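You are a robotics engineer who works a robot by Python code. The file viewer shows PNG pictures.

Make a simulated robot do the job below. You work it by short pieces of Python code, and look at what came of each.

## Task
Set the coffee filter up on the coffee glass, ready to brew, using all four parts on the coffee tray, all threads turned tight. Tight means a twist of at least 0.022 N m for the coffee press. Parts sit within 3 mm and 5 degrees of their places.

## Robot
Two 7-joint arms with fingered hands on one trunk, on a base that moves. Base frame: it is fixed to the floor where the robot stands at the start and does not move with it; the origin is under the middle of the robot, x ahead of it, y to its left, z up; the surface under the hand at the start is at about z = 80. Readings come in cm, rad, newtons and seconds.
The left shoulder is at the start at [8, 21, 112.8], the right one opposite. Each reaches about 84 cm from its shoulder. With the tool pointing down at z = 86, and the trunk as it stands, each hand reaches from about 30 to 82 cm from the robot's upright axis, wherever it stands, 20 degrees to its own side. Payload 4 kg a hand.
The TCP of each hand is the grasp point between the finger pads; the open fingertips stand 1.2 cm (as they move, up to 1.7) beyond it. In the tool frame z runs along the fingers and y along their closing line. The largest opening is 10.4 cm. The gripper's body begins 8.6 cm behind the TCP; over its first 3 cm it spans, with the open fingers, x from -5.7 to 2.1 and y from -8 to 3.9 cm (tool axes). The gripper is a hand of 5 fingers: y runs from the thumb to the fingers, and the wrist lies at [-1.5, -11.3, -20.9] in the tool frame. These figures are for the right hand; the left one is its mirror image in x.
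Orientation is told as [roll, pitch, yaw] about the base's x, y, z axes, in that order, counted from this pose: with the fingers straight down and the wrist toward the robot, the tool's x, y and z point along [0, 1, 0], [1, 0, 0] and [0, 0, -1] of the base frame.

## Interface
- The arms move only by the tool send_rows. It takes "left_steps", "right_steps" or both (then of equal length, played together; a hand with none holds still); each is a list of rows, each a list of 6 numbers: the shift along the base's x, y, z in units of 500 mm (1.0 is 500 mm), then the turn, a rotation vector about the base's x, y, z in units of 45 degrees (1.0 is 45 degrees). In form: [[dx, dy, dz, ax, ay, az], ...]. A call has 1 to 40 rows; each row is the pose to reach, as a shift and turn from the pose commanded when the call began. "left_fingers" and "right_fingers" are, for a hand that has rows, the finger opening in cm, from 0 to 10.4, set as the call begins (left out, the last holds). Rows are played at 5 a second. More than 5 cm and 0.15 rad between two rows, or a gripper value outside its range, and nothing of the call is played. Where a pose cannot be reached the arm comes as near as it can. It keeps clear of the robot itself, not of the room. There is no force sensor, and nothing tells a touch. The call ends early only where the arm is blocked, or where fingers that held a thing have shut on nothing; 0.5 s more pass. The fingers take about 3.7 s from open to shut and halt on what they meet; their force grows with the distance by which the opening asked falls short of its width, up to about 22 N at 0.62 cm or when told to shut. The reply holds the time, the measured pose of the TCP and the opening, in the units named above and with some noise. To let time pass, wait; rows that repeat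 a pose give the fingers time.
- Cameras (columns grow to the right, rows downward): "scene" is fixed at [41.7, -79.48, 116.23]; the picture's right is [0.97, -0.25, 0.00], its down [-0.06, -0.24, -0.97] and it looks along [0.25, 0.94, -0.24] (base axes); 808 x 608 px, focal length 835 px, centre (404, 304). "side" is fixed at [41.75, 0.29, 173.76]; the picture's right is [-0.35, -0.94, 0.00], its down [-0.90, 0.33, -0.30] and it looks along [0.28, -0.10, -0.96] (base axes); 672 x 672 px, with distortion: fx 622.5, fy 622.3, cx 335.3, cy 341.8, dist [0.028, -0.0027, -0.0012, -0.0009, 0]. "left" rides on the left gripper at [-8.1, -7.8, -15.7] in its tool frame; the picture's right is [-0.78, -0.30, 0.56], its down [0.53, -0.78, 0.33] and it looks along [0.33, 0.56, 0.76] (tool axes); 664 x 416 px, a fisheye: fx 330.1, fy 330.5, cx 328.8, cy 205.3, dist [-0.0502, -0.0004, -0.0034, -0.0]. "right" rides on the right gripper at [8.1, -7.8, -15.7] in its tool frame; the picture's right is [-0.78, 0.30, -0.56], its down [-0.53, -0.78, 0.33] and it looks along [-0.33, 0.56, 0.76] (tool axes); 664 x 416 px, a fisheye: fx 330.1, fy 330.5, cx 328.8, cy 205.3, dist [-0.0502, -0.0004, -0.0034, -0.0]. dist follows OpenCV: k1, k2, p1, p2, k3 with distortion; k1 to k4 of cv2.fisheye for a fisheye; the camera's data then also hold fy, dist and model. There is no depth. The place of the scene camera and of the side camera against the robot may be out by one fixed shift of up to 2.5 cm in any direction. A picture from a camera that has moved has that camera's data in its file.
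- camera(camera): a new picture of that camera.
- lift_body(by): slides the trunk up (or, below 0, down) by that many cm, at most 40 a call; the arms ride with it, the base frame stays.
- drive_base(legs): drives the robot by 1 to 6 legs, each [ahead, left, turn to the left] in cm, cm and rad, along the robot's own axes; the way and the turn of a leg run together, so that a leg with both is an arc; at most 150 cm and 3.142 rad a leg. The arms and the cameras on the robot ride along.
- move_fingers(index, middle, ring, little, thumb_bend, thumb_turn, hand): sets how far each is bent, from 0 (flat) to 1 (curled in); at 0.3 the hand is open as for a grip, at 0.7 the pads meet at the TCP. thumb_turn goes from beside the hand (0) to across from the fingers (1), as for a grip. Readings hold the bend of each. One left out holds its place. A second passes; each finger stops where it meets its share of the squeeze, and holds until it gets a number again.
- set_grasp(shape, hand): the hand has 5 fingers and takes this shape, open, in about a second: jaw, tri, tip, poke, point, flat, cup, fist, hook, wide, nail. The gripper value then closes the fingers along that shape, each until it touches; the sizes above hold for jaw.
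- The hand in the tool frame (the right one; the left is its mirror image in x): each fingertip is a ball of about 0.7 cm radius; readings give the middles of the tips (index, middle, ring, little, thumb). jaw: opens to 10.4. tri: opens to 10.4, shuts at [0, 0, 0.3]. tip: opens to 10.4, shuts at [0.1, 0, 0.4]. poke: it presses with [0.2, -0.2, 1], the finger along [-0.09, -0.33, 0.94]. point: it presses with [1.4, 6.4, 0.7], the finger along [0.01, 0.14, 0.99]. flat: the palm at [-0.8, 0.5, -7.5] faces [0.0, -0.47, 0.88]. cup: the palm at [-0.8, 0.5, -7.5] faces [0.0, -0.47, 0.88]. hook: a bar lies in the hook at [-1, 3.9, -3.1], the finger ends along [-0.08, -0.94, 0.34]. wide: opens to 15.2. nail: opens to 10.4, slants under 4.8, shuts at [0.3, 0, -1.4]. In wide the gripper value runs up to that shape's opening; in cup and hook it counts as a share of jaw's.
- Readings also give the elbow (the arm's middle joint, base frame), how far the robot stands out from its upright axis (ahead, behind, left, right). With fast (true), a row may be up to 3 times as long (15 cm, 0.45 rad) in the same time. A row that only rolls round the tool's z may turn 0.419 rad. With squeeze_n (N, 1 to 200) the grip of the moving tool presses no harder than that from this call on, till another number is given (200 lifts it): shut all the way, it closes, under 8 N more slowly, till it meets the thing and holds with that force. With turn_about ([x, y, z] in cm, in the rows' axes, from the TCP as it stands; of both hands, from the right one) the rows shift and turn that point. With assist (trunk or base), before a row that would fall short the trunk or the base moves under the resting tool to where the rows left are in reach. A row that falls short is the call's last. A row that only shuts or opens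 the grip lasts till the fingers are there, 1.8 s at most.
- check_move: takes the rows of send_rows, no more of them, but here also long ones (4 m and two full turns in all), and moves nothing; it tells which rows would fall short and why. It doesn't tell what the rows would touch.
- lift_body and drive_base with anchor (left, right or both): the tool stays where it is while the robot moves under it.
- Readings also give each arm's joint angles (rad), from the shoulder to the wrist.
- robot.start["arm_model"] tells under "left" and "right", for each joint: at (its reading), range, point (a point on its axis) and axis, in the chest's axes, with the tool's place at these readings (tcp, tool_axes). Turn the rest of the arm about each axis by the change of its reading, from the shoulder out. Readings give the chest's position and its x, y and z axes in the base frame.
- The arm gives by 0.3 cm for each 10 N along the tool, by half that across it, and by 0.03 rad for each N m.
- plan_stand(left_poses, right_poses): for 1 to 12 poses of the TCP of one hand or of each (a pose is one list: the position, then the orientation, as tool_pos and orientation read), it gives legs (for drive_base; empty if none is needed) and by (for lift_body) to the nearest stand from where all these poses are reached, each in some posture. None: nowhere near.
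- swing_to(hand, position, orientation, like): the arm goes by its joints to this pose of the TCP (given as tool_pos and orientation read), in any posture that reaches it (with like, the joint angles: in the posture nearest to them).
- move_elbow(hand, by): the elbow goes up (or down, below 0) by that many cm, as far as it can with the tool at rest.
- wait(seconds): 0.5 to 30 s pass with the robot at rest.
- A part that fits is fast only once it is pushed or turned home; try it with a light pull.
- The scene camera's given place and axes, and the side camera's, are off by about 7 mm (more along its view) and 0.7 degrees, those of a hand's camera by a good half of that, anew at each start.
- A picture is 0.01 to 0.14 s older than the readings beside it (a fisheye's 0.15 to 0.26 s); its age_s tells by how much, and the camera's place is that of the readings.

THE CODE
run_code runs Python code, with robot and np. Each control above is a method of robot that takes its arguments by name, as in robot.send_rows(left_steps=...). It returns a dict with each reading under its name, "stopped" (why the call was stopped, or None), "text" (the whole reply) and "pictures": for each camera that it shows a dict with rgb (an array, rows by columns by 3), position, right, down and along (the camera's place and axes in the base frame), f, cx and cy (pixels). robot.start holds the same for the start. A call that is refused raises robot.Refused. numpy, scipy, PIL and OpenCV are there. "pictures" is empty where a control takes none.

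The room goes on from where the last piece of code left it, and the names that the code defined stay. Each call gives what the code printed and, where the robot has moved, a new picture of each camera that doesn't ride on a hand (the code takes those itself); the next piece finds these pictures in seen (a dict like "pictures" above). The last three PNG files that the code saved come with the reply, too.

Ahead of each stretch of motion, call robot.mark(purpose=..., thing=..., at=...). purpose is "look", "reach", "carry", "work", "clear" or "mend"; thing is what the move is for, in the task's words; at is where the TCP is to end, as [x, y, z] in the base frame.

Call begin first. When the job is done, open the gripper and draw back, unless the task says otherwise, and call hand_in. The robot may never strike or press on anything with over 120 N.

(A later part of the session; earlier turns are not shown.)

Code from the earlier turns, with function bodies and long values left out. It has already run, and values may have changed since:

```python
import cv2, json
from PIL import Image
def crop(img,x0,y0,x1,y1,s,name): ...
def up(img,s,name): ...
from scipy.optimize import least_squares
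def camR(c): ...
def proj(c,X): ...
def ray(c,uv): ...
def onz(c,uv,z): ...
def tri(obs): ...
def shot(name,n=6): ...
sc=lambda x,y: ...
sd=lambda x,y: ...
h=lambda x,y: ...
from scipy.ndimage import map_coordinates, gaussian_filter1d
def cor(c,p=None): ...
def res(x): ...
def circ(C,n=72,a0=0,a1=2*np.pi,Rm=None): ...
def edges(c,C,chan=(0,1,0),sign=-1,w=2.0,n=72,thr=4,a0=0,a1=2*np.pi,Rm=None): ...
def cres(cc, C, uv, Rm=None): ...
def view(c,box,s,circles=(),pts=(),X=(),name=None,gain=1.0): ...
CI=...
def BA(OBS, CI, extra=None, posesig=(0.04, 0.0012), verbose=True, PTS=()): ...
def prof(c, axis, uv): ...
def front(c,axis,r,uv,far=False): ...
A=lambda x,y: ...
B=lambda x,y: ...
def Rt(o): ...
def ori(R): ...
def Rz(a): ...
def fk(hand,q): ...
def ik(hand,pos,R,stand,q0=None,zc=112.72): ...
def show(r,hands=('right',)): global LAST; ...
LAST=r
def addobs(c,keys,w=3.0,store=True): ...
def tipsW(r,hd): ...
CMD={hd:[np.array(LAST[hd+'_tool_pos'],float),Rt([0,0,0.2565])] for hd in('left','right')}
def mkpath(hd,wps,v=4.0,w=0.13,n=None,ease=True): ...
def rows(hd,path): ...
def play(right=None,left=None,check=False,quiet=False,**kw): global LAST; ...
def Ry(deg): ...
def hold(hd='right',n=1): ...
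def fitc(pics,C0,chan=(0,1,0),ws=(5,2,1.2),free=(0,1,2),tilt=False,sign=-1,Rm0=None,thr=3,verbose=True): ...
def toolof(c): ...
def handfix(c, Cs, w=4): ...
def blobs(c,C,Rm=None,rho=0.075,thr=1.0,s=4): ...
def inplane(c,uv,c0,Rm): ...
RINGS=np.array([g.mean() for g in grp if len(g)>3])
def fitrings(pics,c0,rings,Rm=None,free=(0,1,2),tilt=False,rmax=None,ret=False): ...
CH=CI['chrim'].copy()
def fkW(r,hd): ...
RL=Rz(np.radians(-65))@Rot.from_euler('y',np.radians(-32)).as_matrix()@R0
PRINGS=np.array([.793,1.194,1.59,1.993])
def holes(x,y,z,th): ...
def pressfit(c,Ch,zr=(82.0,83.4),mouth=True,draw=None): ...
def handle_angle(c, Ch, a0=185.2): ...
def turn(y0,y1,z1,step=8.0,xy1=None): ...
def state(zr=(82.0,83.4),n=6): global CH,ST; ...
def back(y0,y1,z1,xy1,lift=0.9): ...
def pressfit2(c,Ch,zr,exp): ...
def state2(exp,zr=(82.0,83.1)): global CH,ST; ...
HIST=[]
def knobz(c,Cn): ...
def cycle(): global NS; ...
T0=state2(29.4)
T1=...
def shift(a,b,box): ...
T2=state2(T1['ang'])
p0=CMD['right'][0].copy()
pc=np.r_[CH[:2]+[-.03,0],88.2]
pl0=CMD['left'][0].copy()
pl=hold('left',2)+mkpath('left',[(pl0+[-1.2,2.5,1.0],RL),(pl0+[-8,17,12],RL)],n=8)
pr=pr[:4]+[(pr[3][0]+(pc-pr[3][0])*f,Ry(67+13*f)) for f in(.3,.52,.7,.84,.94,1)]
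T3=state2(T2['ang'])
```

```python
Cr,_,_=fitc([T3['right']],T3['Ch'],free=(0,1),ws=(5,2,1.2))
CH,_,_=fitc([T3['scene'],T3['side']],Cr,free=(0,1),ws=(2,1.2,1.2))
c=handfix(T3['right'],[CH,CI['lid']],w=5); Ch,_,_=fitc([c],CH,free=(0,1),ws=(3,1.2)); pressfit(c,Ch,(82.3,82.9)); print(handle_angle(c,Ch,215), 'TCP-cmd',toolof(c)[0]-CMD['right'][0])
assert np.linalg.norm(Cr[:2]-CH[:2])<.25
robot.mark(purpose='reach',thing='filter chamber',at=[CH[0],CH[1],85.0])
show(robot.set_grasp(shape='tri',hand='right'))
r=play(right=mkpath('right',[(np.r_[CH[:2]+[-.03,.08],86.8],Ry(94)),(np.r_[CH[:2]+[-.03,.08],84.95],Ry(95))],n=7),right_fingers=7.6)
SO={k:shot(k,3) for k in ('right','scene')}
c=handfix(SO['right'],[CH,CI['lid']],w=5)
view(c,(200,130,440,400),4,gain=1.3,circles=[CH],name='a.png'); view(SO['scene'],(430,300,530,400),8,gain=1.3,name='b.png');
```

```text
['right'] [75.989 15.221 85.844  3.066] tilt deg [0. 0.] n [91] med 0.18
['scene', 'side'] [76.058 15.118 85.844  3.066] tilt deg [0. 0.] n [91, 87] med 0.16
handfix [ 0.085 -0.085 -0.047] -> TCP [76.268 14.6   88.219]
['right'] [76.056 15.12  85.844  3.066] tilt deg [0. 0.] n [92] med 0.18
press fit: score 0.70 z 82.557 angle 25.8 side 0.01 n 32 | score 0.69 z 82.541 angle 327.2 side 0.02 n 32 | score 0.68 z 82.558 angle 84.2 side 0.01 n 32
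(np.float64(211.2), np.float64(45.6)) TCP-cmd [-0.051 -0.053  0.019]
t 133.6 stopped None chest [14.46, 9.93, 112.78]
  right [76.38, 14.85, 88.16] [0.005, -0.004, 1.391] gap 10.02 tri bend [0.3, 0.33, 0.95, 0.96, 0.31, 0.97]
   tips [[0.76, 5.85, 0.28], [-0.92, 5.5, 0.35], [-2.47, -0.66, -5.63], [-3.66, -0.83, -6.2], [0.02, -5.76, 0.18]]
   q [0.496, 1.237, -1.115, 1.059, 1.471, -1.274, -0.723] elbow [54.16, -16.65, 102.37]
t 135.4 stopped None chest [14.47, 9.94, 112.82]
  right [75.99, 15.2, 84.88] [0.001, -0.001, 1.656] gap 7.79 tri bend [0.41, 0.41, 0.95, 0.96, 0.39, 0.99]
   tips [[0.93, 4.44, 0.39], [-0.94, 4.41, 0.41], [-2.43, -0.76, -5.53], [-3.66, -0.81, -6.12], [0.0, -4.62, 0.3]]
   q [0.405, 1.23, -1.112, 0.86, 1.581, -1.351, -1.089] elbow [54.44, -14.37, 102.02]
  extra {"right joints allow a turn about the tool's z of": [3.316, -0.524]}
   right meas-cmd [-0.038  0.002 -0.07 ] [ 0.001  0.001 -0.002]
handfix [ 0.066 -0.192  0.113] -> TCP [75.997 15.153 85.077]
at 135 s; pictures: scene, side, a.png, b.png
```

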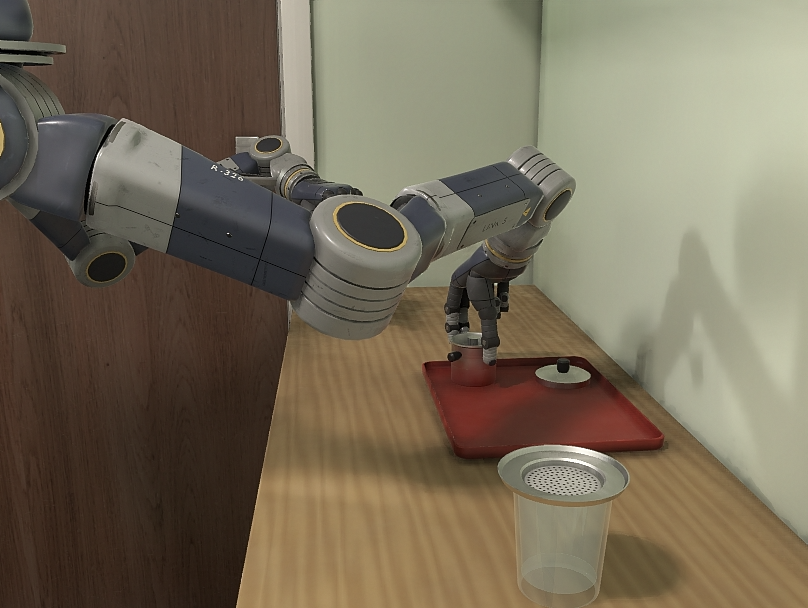

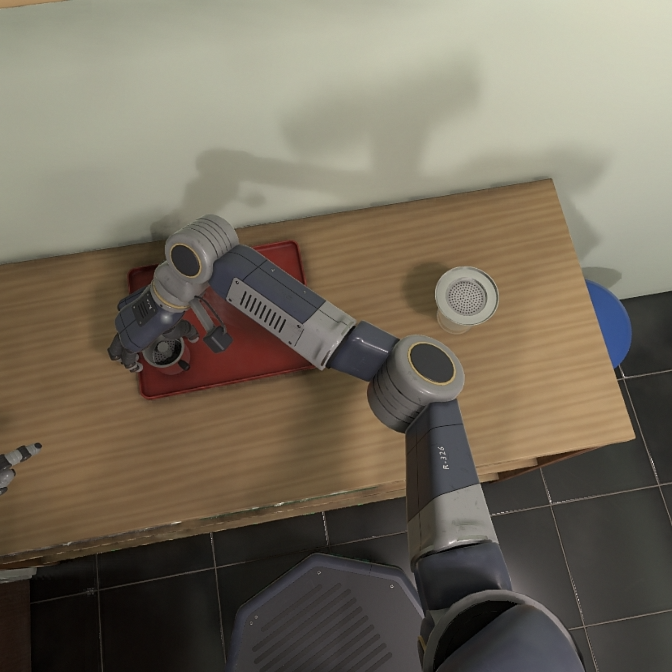

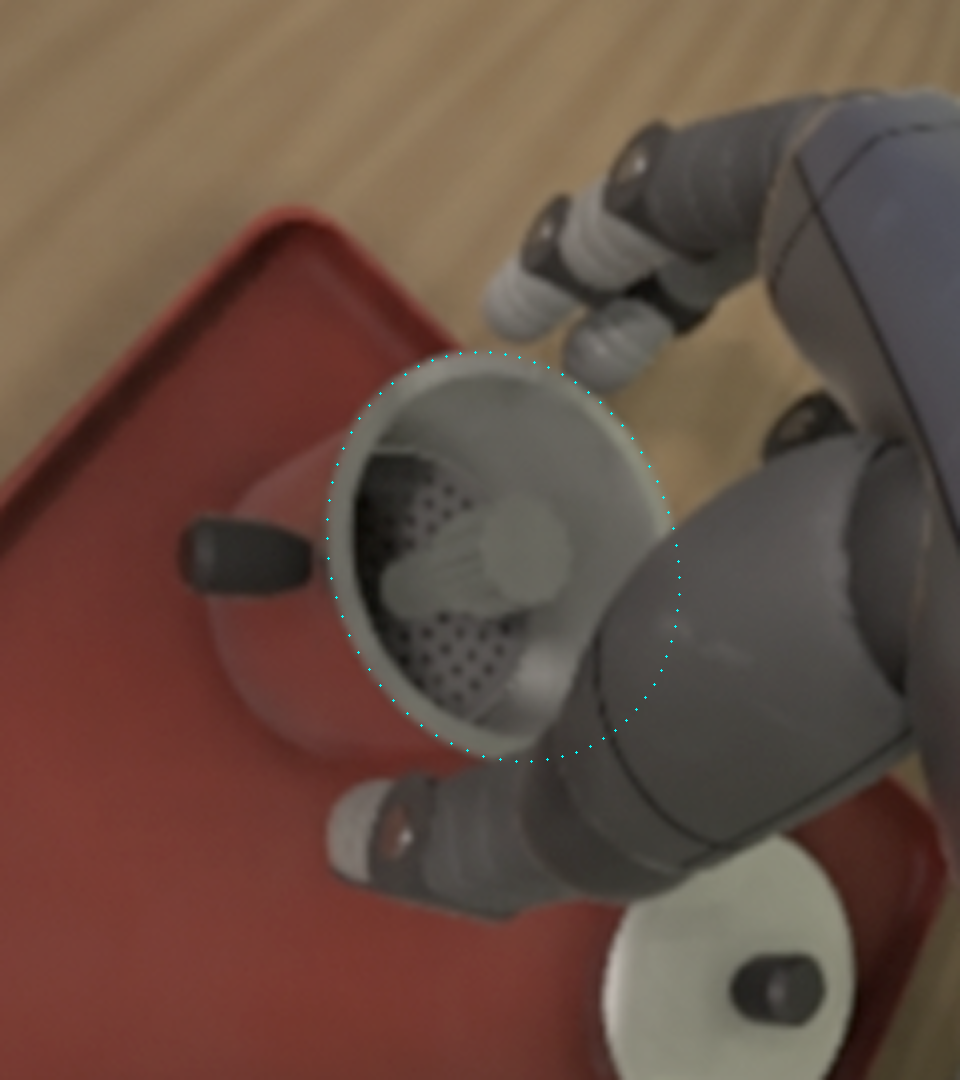

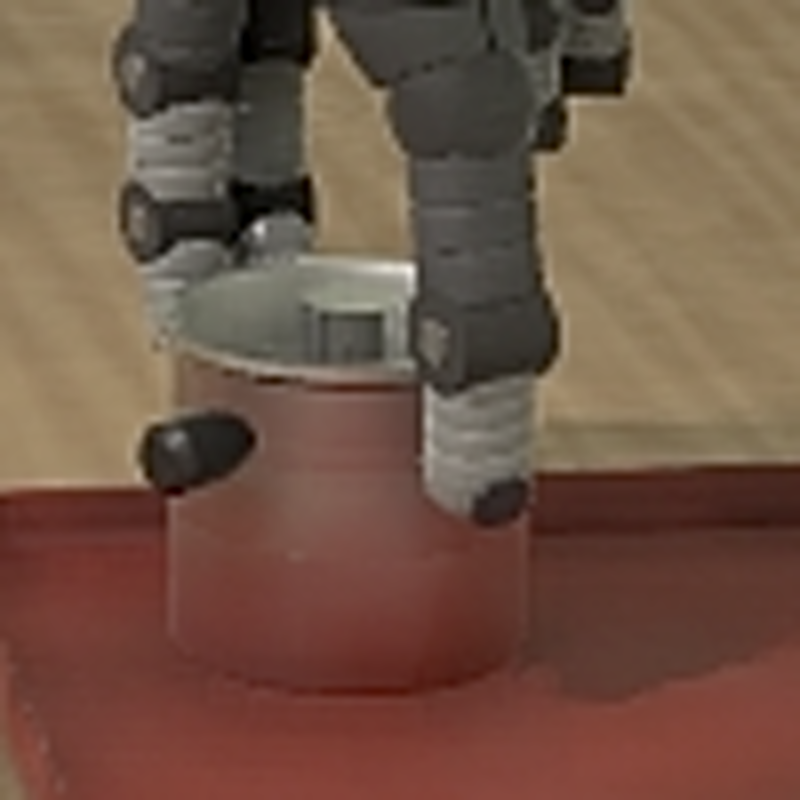

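```python
r=play(right=hold(),right_fingers=4.8,squeeze_n=6)
SP={k:shot(k,3) for k in ('right','scene','side')}
c=handfix(SP['right'],[CI['lid']],w=5)
Cg,Rm,_=fitc([c,SP['scene'],SP['side']],CH,tilt=True,ws=(3,1.5,1.2))
view(c,(200,130,440,400),4,gain=1.3,circles=[CH],name='a.png')
if np.degrees(np.arccos(Rm[2,2]))<4 and 5.0<LAST['right_finger_gap']<6.3:
    robot.mark(purpose='carry',thing='filter chamber onto the plate',at=[67.0,-29.0,93.2])
    p=CMD['right'][0]
    r=play(right=[(p+[0,0,z],CMD['right'][1]) for z in (0.3,1.0,1.8,2.2)])
    SQ={k:shot(k,3) for k in ('right','scene','side')}
    c=handfix(SQ['right'],[CI['lid']],w=5)
    Cg,Rm,_=fitc([c,SQ['scene'],SQ['side']],Cg+[0,0,2.2,0],tilt=True,ws=(3,1.5,1.2))
    cs=[(*Cg,Rm),(*(Cg[:3]-5.25*Rm[:,2]),2.82,Rm)]
    view(c,(200,130,440,400),4,gain=1.3,circles=cs,name='b.png'); view(SQ['scene'],(430,290,530,400),9,gain=1.3,circles=cs,name='c.png')
```

```text
t 136.7 stopped None chest [14.46, 9.94, 112.82]
  right [75.99, 15.21, 84.91] [0.002, -0.001, 1.653] gap 4.97 tri bend [0.52, 0.52, 0.98, 0.99, 0.49, 1.0]
   tips [[0.88, 3.06, 0.4], [-0.93, 3.1, 0.42], [-2.48, -0.76, -6.06], [-3.5, -0.79, -6.54], [0.05, -3.49, 0.33]]
   q [0.407, 1.23, -1.112, 0.862, 1.581, -1.349, -1.089] elbow [54.44, -14.37, 102.02]
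  extra {"right joints allow a turn about the tool's z of": [3.316, -0.524]}
   right meas-cmd [-0.038  0.012 -0.04 ] [ 0.001  0.002 -0.005]
handfix [ 0.064 -0.191 -0.037] -> TCP [75.988 15.161 84.957]
['right', 'scene', 'side'] [76.045 15.182 85.877  3.066] tilt deg [-0.569  0.362] n [73, 64, 66] med 0.21
at 137 s; pictures: scene, side, a.png
```

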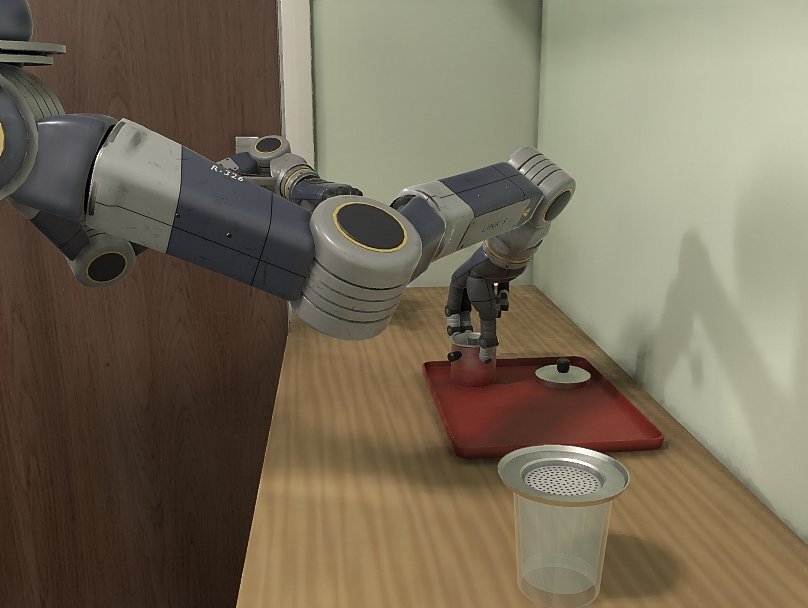

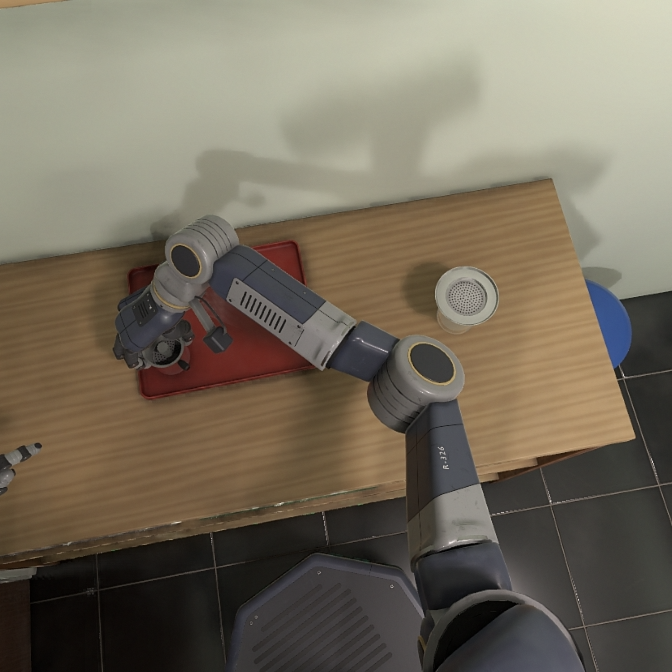

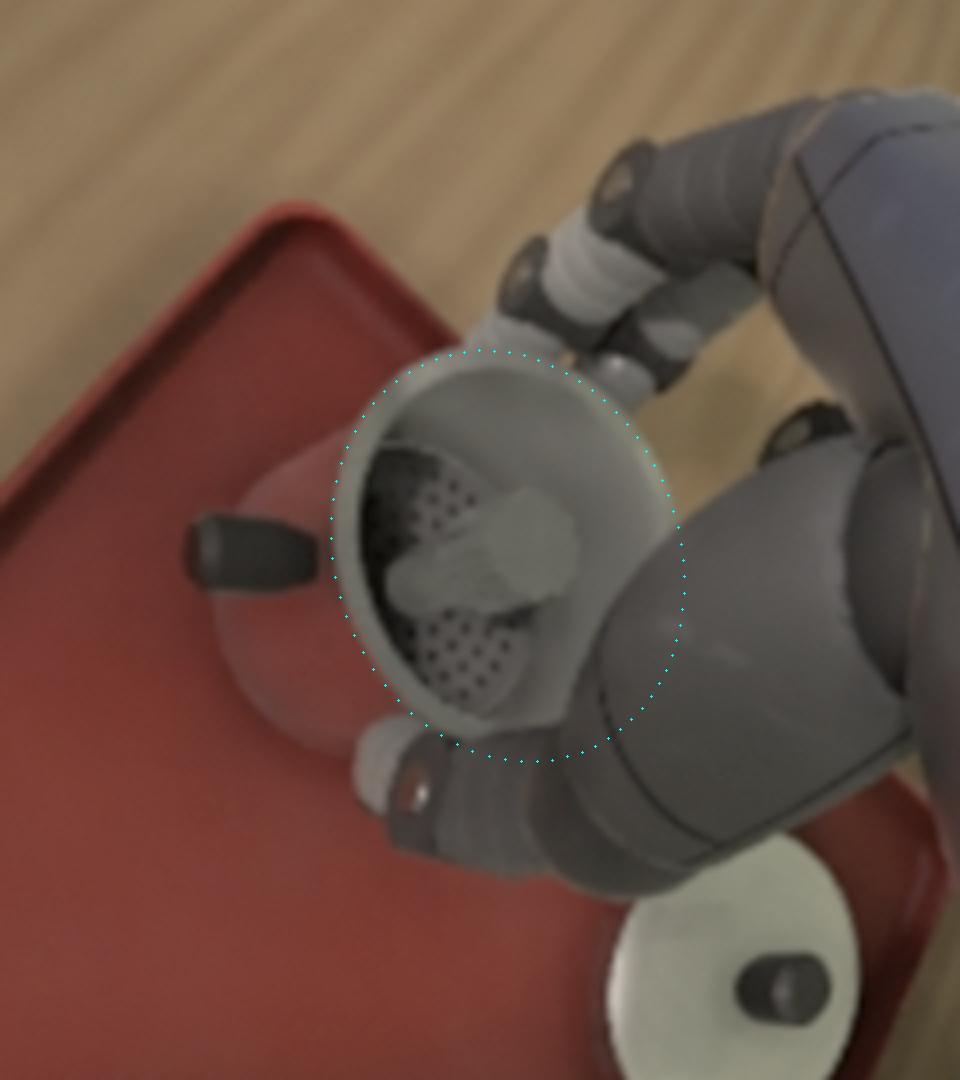

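```python
robot.mark(purpose='carry',thing='filter chamber onto the plate',at=[67.0,-29.0,93.1])
p=CMD['right'][0]
r=play(right=[(p+[0,0,z],CMD['right'][1]) for z in (0.25,0.9,1.7,2.2)],right_fingers=4.4)
SQ={k:shot(k,3) for k in ('right','scene','side')}
c=handfix(SQ['right'],[CI['lid']],w=5)
Cg,Rm,_=fitc([c,SQ['scene'],SQ['side']],Cg+[0,0,2.15,0],tilt=True,ws=(3,1.5,1.2))
Dd,Rd=fitrings([c],Cg[:3]-3.29*Rm[:,2],PRINGS,Rm=Rm,free=(0,1)); print('axis',(Cg[:3]-Dd)/3.29)
pt,Rtl=toolof(c); CH_t=Rtl.T@(Cg[:3]-pt); CH_n=Rtl.T@Rm[:,2]; print(CH_t,CH_n)
Dp,_=fitrings([SQ['scene'],SQ['side']],[66.98,-28.99,88.67],RINGS,tilt=True)
cs=[(*Cg,Rm),(*(Cg[:3]-5.25*Rm[:,2]),2.82,Rm)]
view(c,(200,130,440,400),4,gain=1.3,circles=cs,name='a.png'); view(SQ['scene'],(430,290,530,400),9,gain=1.3,circles=cs,name='b.png')
view(SQ['scene'],(490,435,640,515),9,circles=[np.r_[Dp,2.82],np.r_[Dp+[0,0,.42],3.0]],name='c.png');
```

```text
t 138.0 stopped None chest [14.48, 9.93, 112.82]
  right [76.08, 15.37, 87.17] [0.003, 0.0, 1.657] gap 4.95 tri bend [0.52, 0.52, 1.0, 1.0, 0.5, 1.0]
   tips [[0.85, 3.11, 0.36], [-0.89, 2.99, 0.37], [-2.46, -0.46, -6.52], [-3.64, -0.63, -7.03], [0.05, -3.49, 0.33]]
   q [0.405, 1.264, -1.093, 0.873, 1.585, -1.384, -1.059] elbow [55.13, -14.32, 102.72]
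  extra {"right joints allow a turn about the tool's z of": [3.316, -0.524]}
   right meas-cmd [0.052 0.172 0.02 ] [-0.     0.003 -0.001]
handfix [ 0.061 -0.07   0.038] -> TCP [76.038 15.107 87.116]
['right', 'scene', 'side'] [76.102 15.08  87.987  3.066] tilt deg [-0.999 -0.015] n [72, 68, 65] med 0.2
['right'] [76.12  15.074 84.698] normal [-0.     0.017  1.   ] n [70] med 0.033
axis [-0.006  0.002  1.   ]
[-0.059 -0.032 -0.871] [ 0.002  0.018 -1.   ]
['scene', 'side'] [ 66.98  -28.991  88.662] normal [0.005 0.003 1.   ] n [127, 129] med 0.019
at 138 s; pictures: scene, side, a.png, b.png, c.png
```

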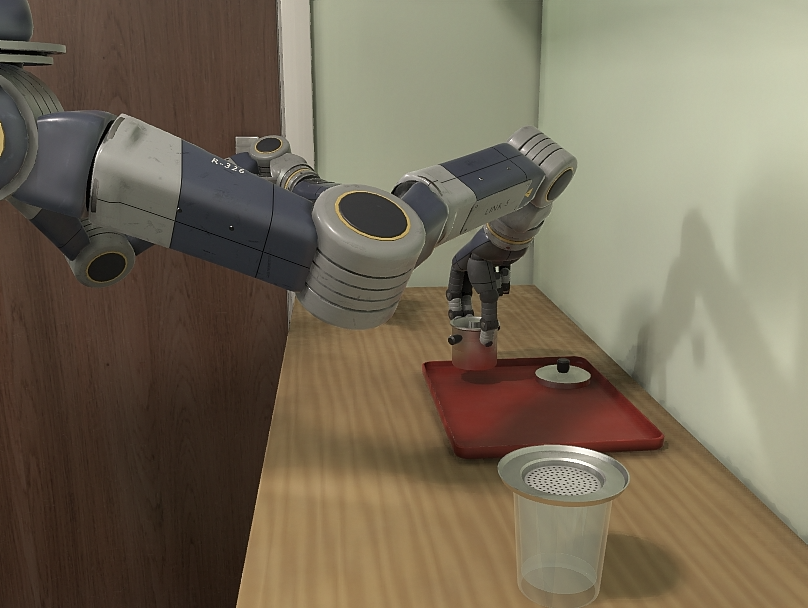

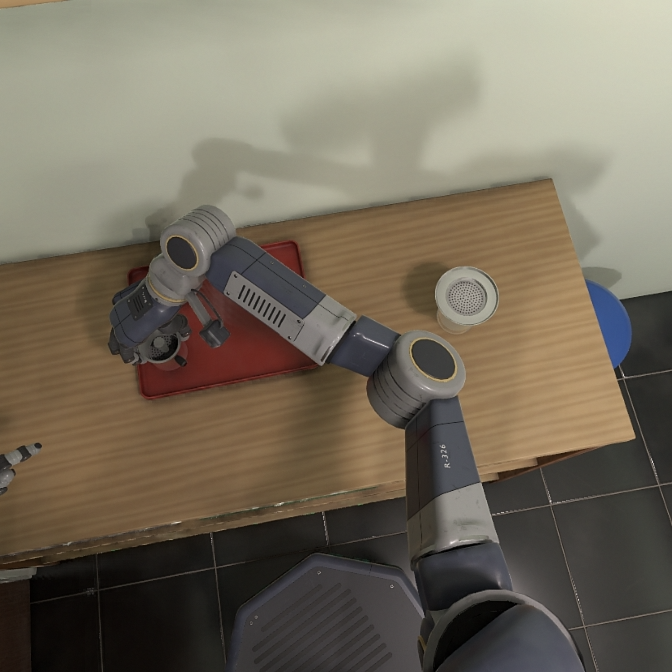

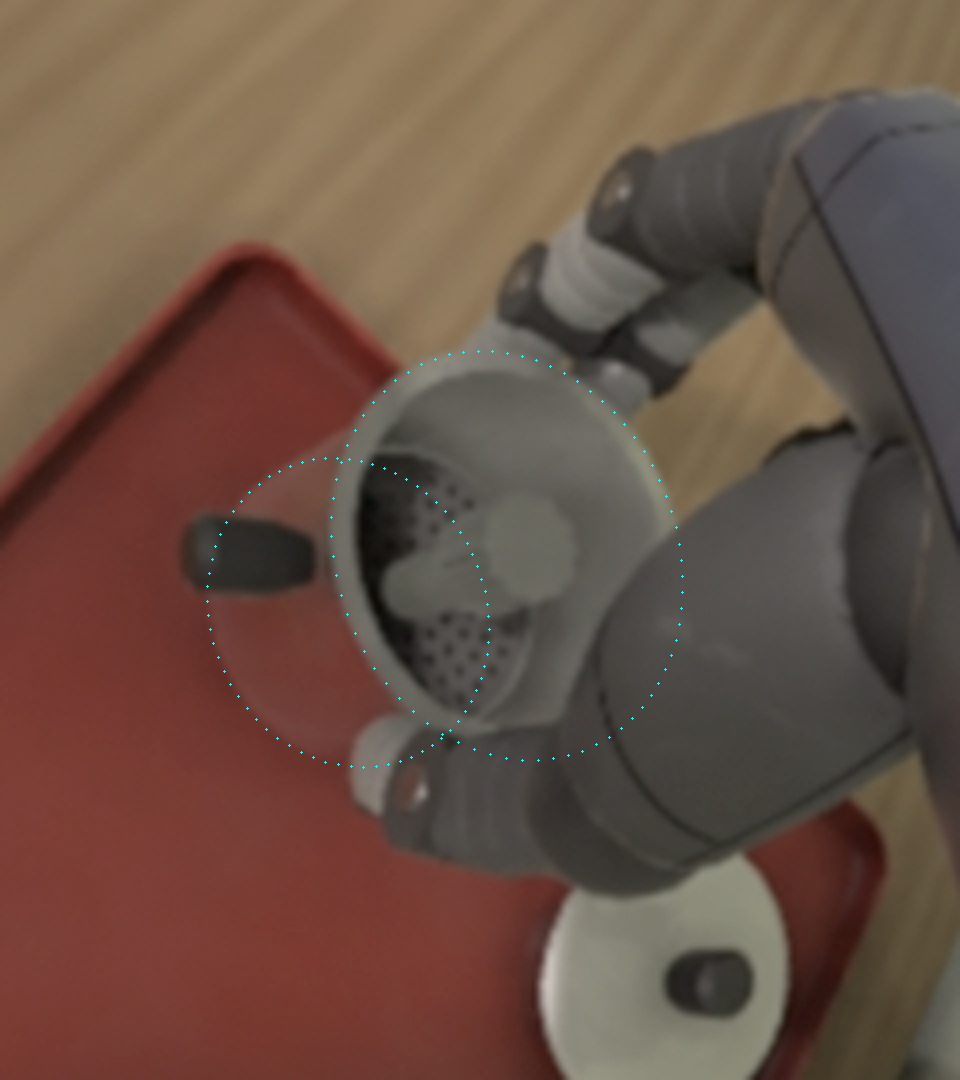

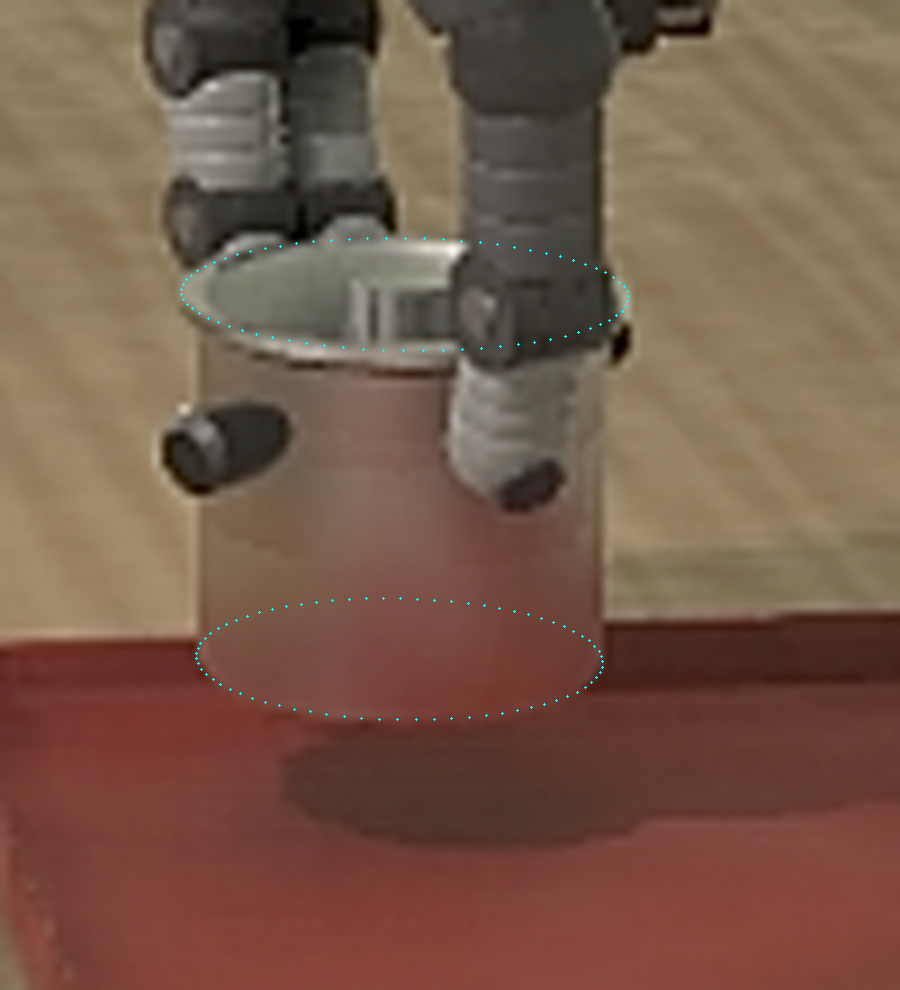

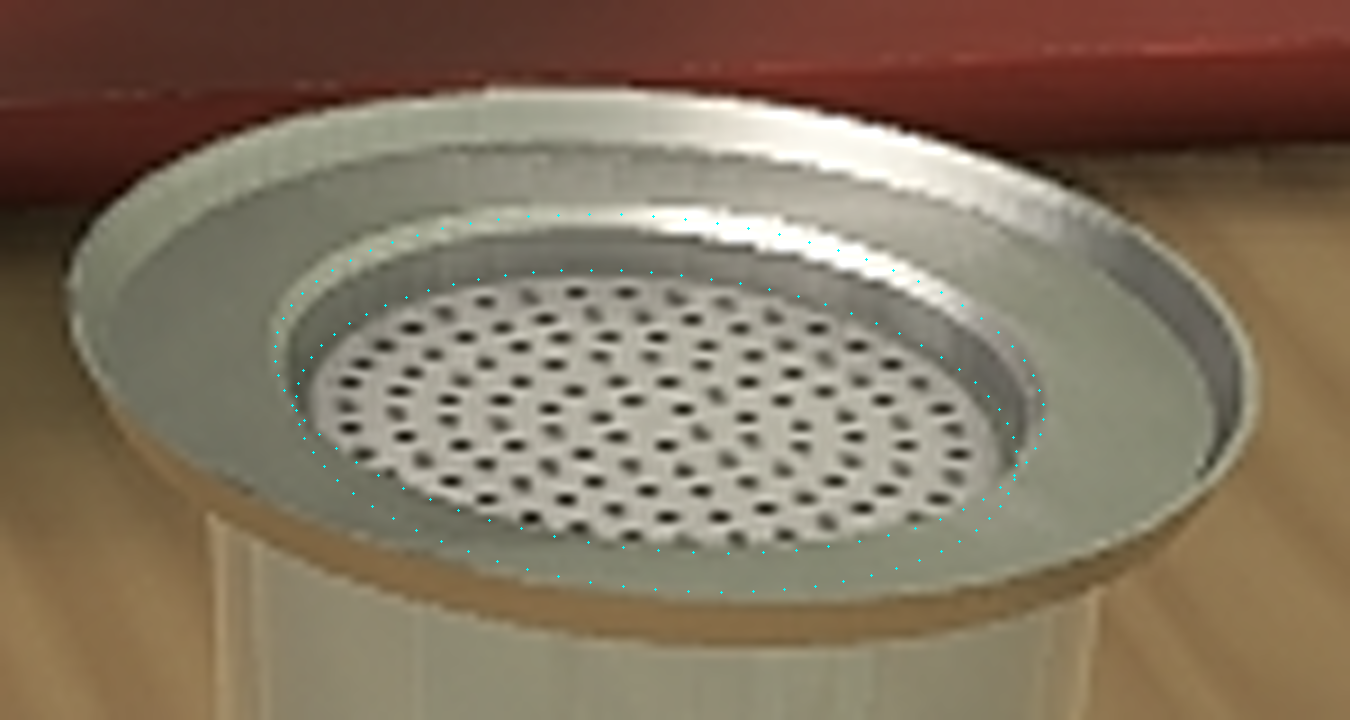

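```python
PLATE=Dp.copy(); Rg=Ry(15)
tg=np.r_[PLATE[:2],89.85+5.25]-Rg@CH_t+[.03,-.08,-.1]
pth=mkpath('right',[([75.0,9,92.5],Ry(82)),([68.5,-21,96.5],Ry(27)),(tg,Rg)],v=3.0)
print([p.round(1).tolist() for p,_ in pth][-6:])
r=play(right=pth)
SR={k:shot(k,4) for k in ('right','scene','side')}
Cg,Rm,es=fitc([SR['right'],SR['scene'],SR['side']],np.r_[PLATE[:2],95.1,3.066],tilt=True,ws=(4,2,1.2),chan=(0,0,1))
cs=[(*Cg,Rm),(*(Cg[:3]-5.25*Rm[:,2]),2.82,Rm),np.r_[PLATE+[0,0,.865],4.635]]
view(SR['right'],(200,130,440,400),4,gain=1.3,circles=cs,name='a.png'); view(SR['scene'],(480,360,650,520),7,gain=1.2,circles=cs,name='b.png')
view(SR['side'],(420,245,515,340),10,circles=cs,name='c.png');
```

```text
[[69.2, -17.7, 96.4], [68.6, -20.5, 96.5], [68.1, -23.2, 96.2], [67.6, -25.9, 95.4], [67.2, -28.1, 94.5], [67.0, -29.0, 94.1]]
t 142.1 stopped None chest [14.37, 9.85, 112.83]
  right [67.06, -29.06, 94.09] [0.008, -0.002, 0.262] gap 4.95 tri bend [0.52, 0.52, 1.0, 1.0, 0.49, 1.0]
   tips [[0.85, 3.11, 0.36], [-0.89, 2.99, 0.37], [-2.46, -0.46, -6.52], [-3.68, -0.55, -7.01], [0.05, -3.49, 0.33]]
   q [1.634, 1.14, -1.014, 1.62, 1.267, -1.466, -0.234] elbow [30.84, -35.16, 99.36]
  extra {"right joints allow a turn about the tool's z of": [2.443, -1.92]}
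   right meas-cmd [ 0.035 -0.054 -0.039] [0.008 0.    0.   ]
['right', 'scene', 'side'] [ 66.846 -29.106  95.136   3.066] tilt deg [1.4   0.277] n [55, 94, 41] med 0.27
at 142 s; pictures: scene, side, a.png, b.png, c.png
```

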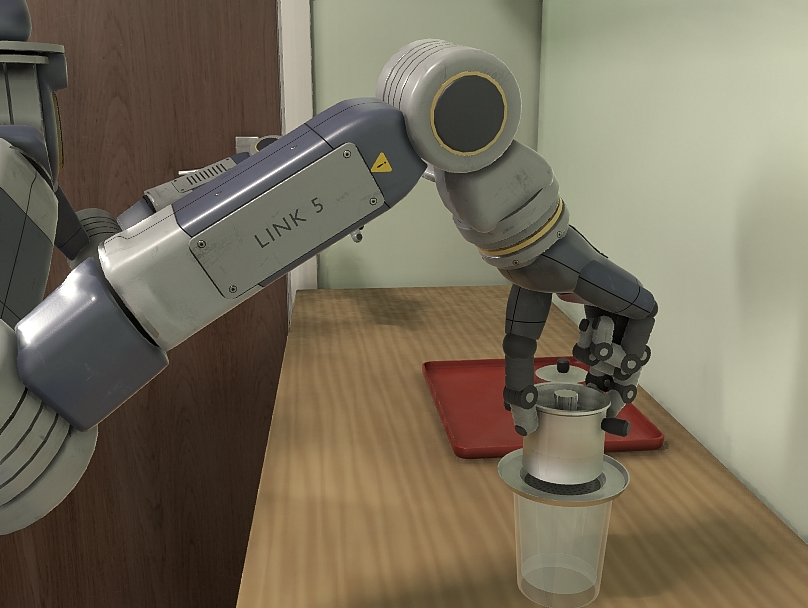

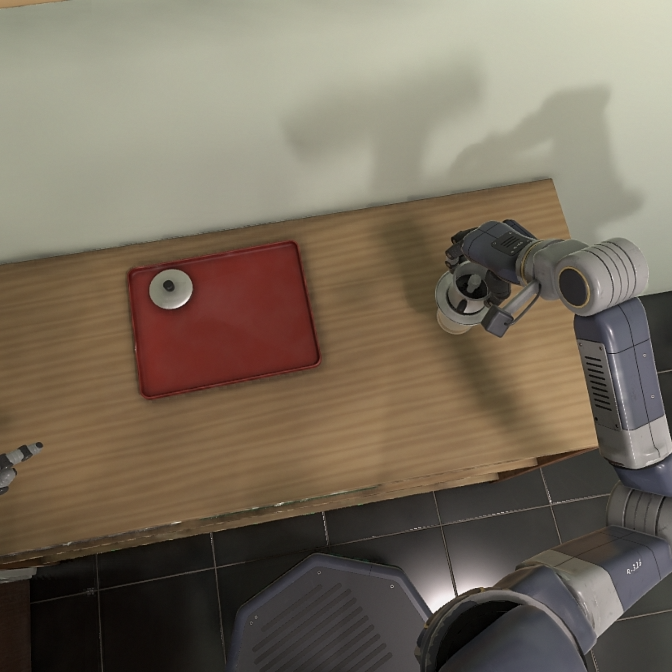

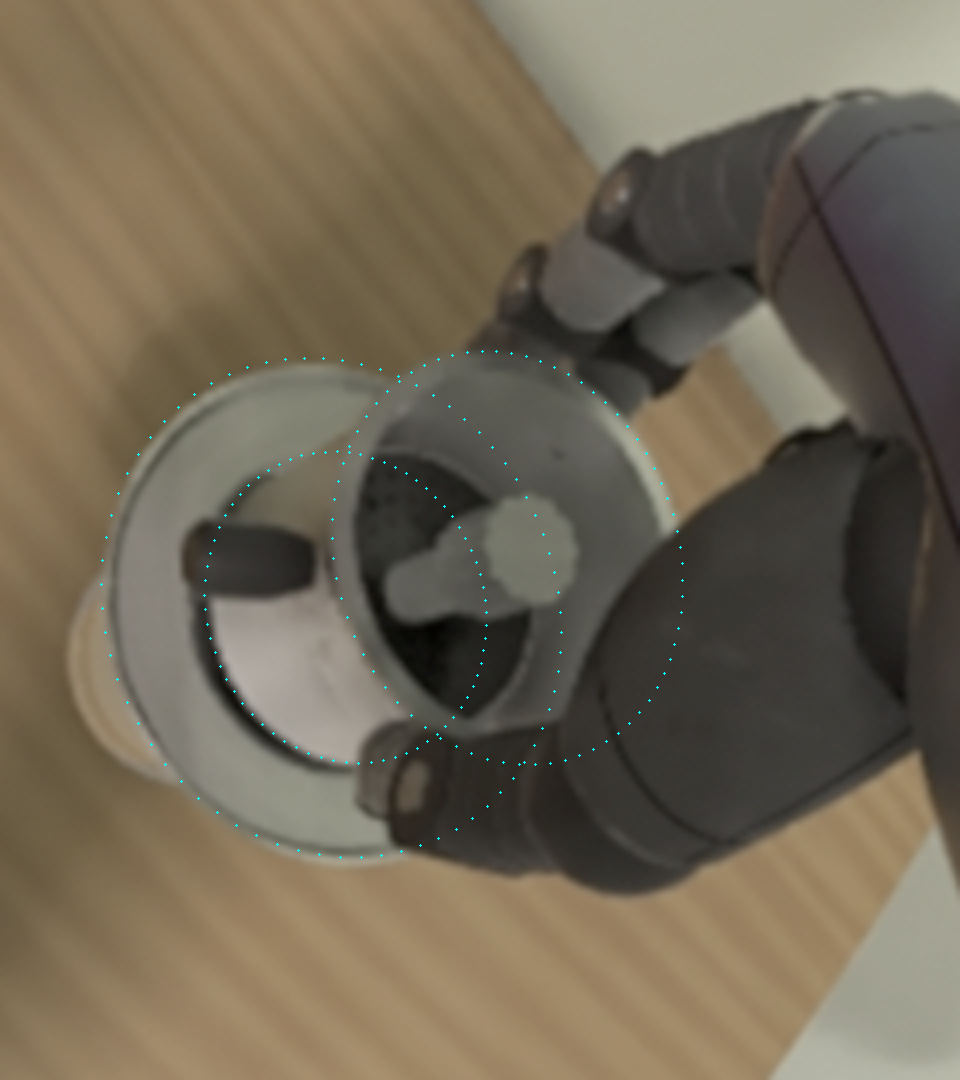

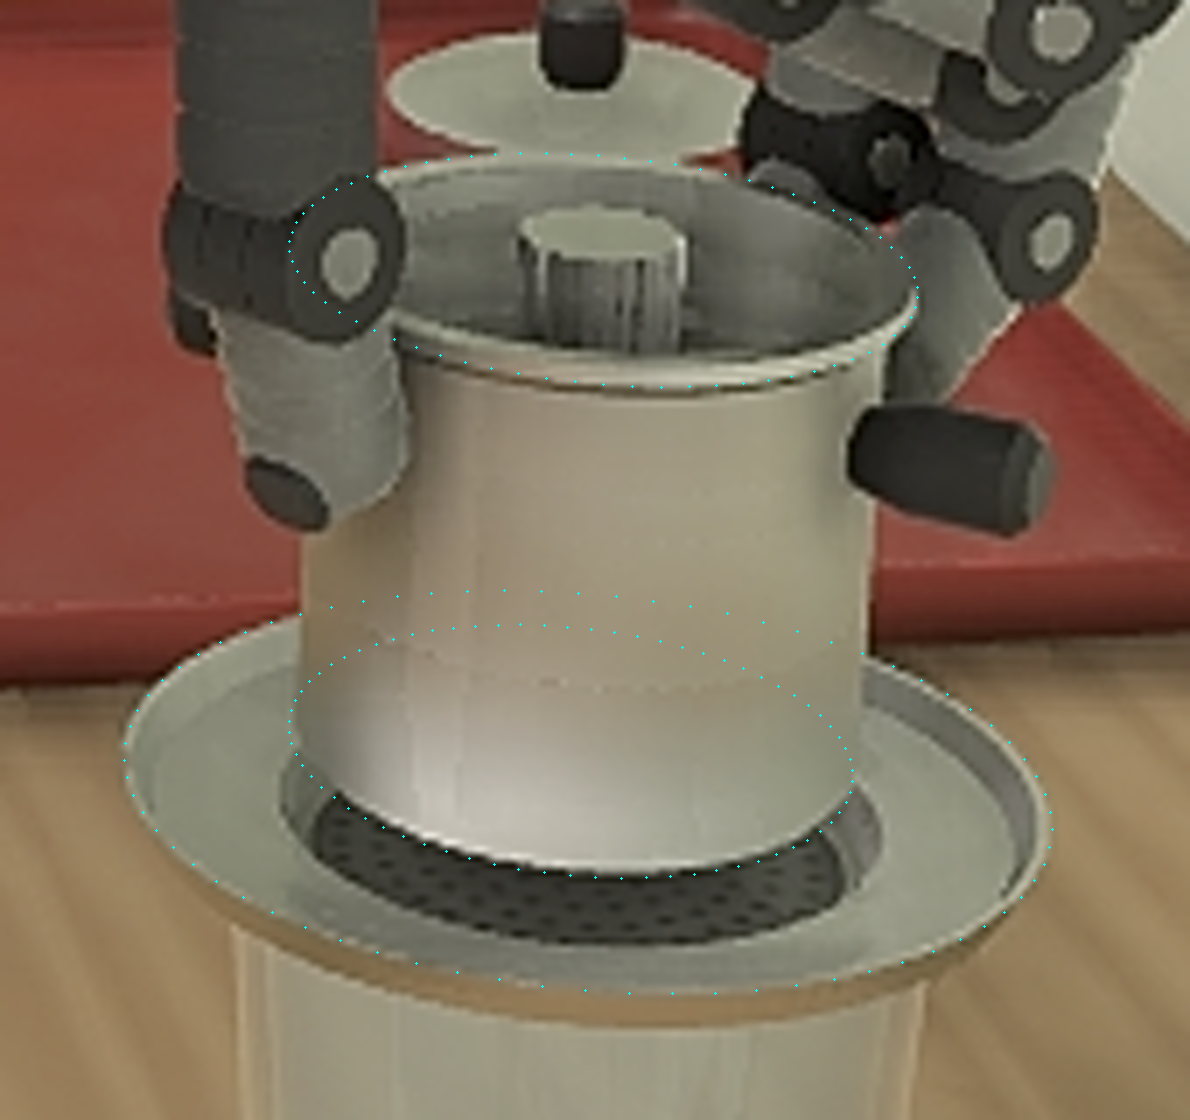

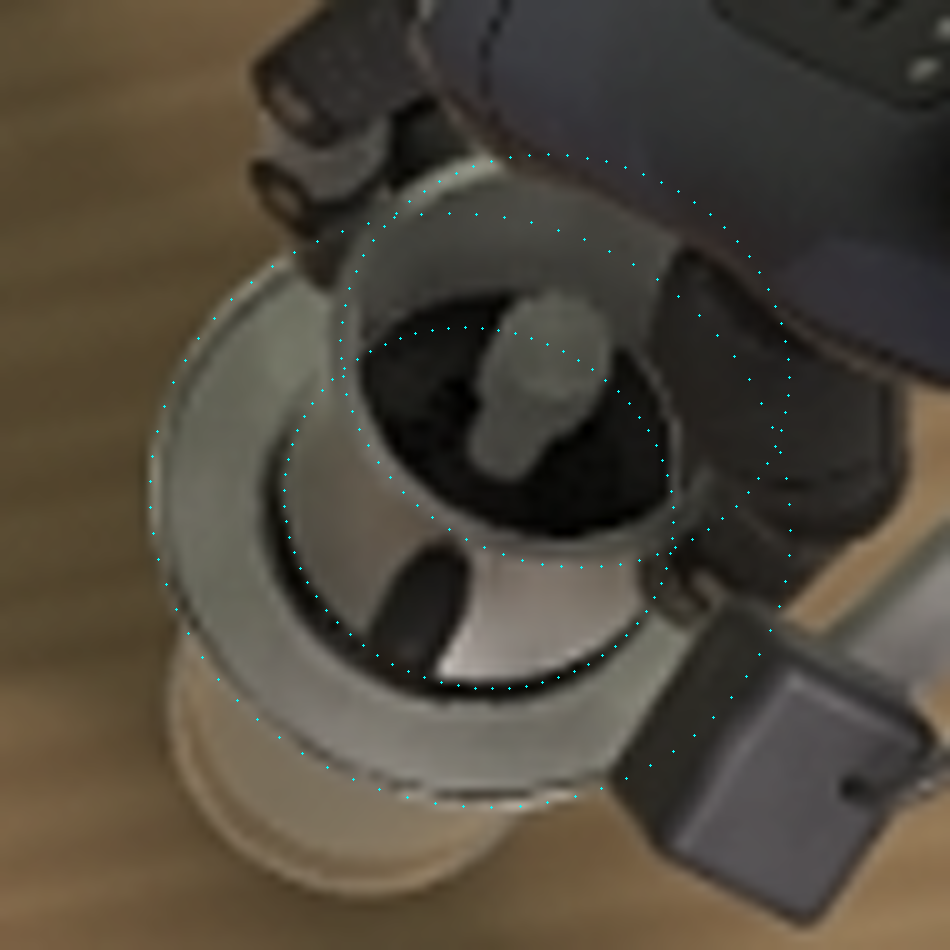

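```python
B0=np.r_[Cg[:3]-5.25*Rm[:,2],2.8]
def arc(c,C,half=75,**k):
    d=cor(c)['position']-C[:3]; a=np.arctan2(d[1],d[0]); return edges(c,C,a0=a-np.radians(half),a1=a+np.radians(half),n=60,**k)
def sil(c,C,zs):
    # silhouette edge points of the chamber wall in the scene picture
    cc=cor(c); d=np.r_[C[:2]-cc['position'][:2],0]; d/=np.linalg.norm(d); s_=np.array([d[1],-d[0],0]); im=c['rgb'].astype(float); out=[]
    for sg in(-1,1):
        for z in zs:
            t=np.arange(2.6,3.05,.005); uv=proj(cc,np.r_[C[:2],z]+sg*t[:,None]*s_)-.5
            g=np.sqrt(sum(gaussian_filter1d(map_coordinates(im[...,k],[uv[:,1],uv[:,0]],order=1),6,order=1)**2 for k in range(3)))
            out.append((sg,z,t[g.argmax()],g.max()))
    return np.array(out),s_
o,s_=sil(SR['scene'],B0,np.arange(90.0,93.1,.3)); print(s_); print(o[:,2].reshape(2,-1))
hc=dict(SR['right']); Pf,_,_=fitc([hc],np.r_[PLATE+[0,0,.865],4.635],free=(0,1),chan=(0,0,1),ws=(3,1.5,1.2),thr=2)
es=[arc(SR[k],B0,w=2,thr=5) for k in('scene','side','right')]
for free_r in(0,1):
    s=least_squares(lambda x:np.concatenate([cres(cor(SR[k]),np.r_[x[:3],x[3] if free_r else 2.8],e) for k,e in zip(('scene','side'),es)]),B0,loss='cauchy',f_scale=.3); print(s.x,[len(e) for e in es])
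s2=least_squares(lambda x:cres(cor(hc),np.r_[x[:2],s.x[2],2.8],es[2])+.38,B0[:2],loss='cauchy',f_scale=.3); print('hand: bottom - plate',s2.x-Pf[:2])
print('knob',tri([(cor(SR['scene']),(480+603/7,360+233/7)),(cor(SR['side']),(420+559/10,245+345/10))]),PLATE)
```

```text
[ 0.895 -0.446  0.   ]
[[2.78  2.775 2.75  2.745 2.75  2.76  2.77  2.995 2.79  2.945 2.895]
 [2.89  2.875 2.865 2.855 2.89  2.875 2.865 2.875 2.89  2.88  2.645]]
['right'] [ 66.883 -29.101  89.527   4.635] tilt deg [0. 0.] n [63] med 0.1
[ 66.925 -28.999  89.887   2.8  ] [59, 56, 43]
[ 66.892 -28.957  89.833   2.728] [59, 56, 43]
hand: bottom - plate [-0.009 -0.038]
knob (array([ 66.939, -28.993,  95.43 ]), [array([ 0.4, -0.1]), array([0. , 0.2])]) [ 66.98  -28.991  88.662]
at 142 s; pictures: none, as the robot has not moved
```

```python
p=CMD['right'][0].copy(); Rg=CMD['right'][1]
r=play(right=[(p+[.075,-.01,z],Rg) for z in (-.45,-.85,-1.1,-1.24)],quiet=True)
SS={k:shot(k,4) for k in ('right','scene','side')}
cs=[np.r_[PLATE+[0,0,5.25],3.066],np.r_[PLATE+[0,0,.865],4.635],np.r_[PLATE+[0,0,5.53],.84]]
view(SS['right'],(200,130,440,400),4,gain=1.3,name='a.png'); view(SS['scene'],(480,370,650,530),7,gain=1.2,circles=cs,name='b.png')
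view(SS['side'],(420,245,515,340),10,circles=cs,name='c.png');
o,s_=sil(SS['scene'],PLATE,np.arange(89.6,92.1,.3)); print(o[:,2].reshape(2,-1))
```

```text
right meas-cmd [ 0.09   0.066 -0.069] [ 0.004 -0.007  0.   ]
[[2.915 2.92  2.875 2.88  2.74  2.755 2.99  2.925 2.935]
 [2.78  2.745 2.735 2.99  2.715 2.765 2.735 2.655 2.83 ]]
at 143 s; pictures: scene, side, a.png, b.png, c.png
```

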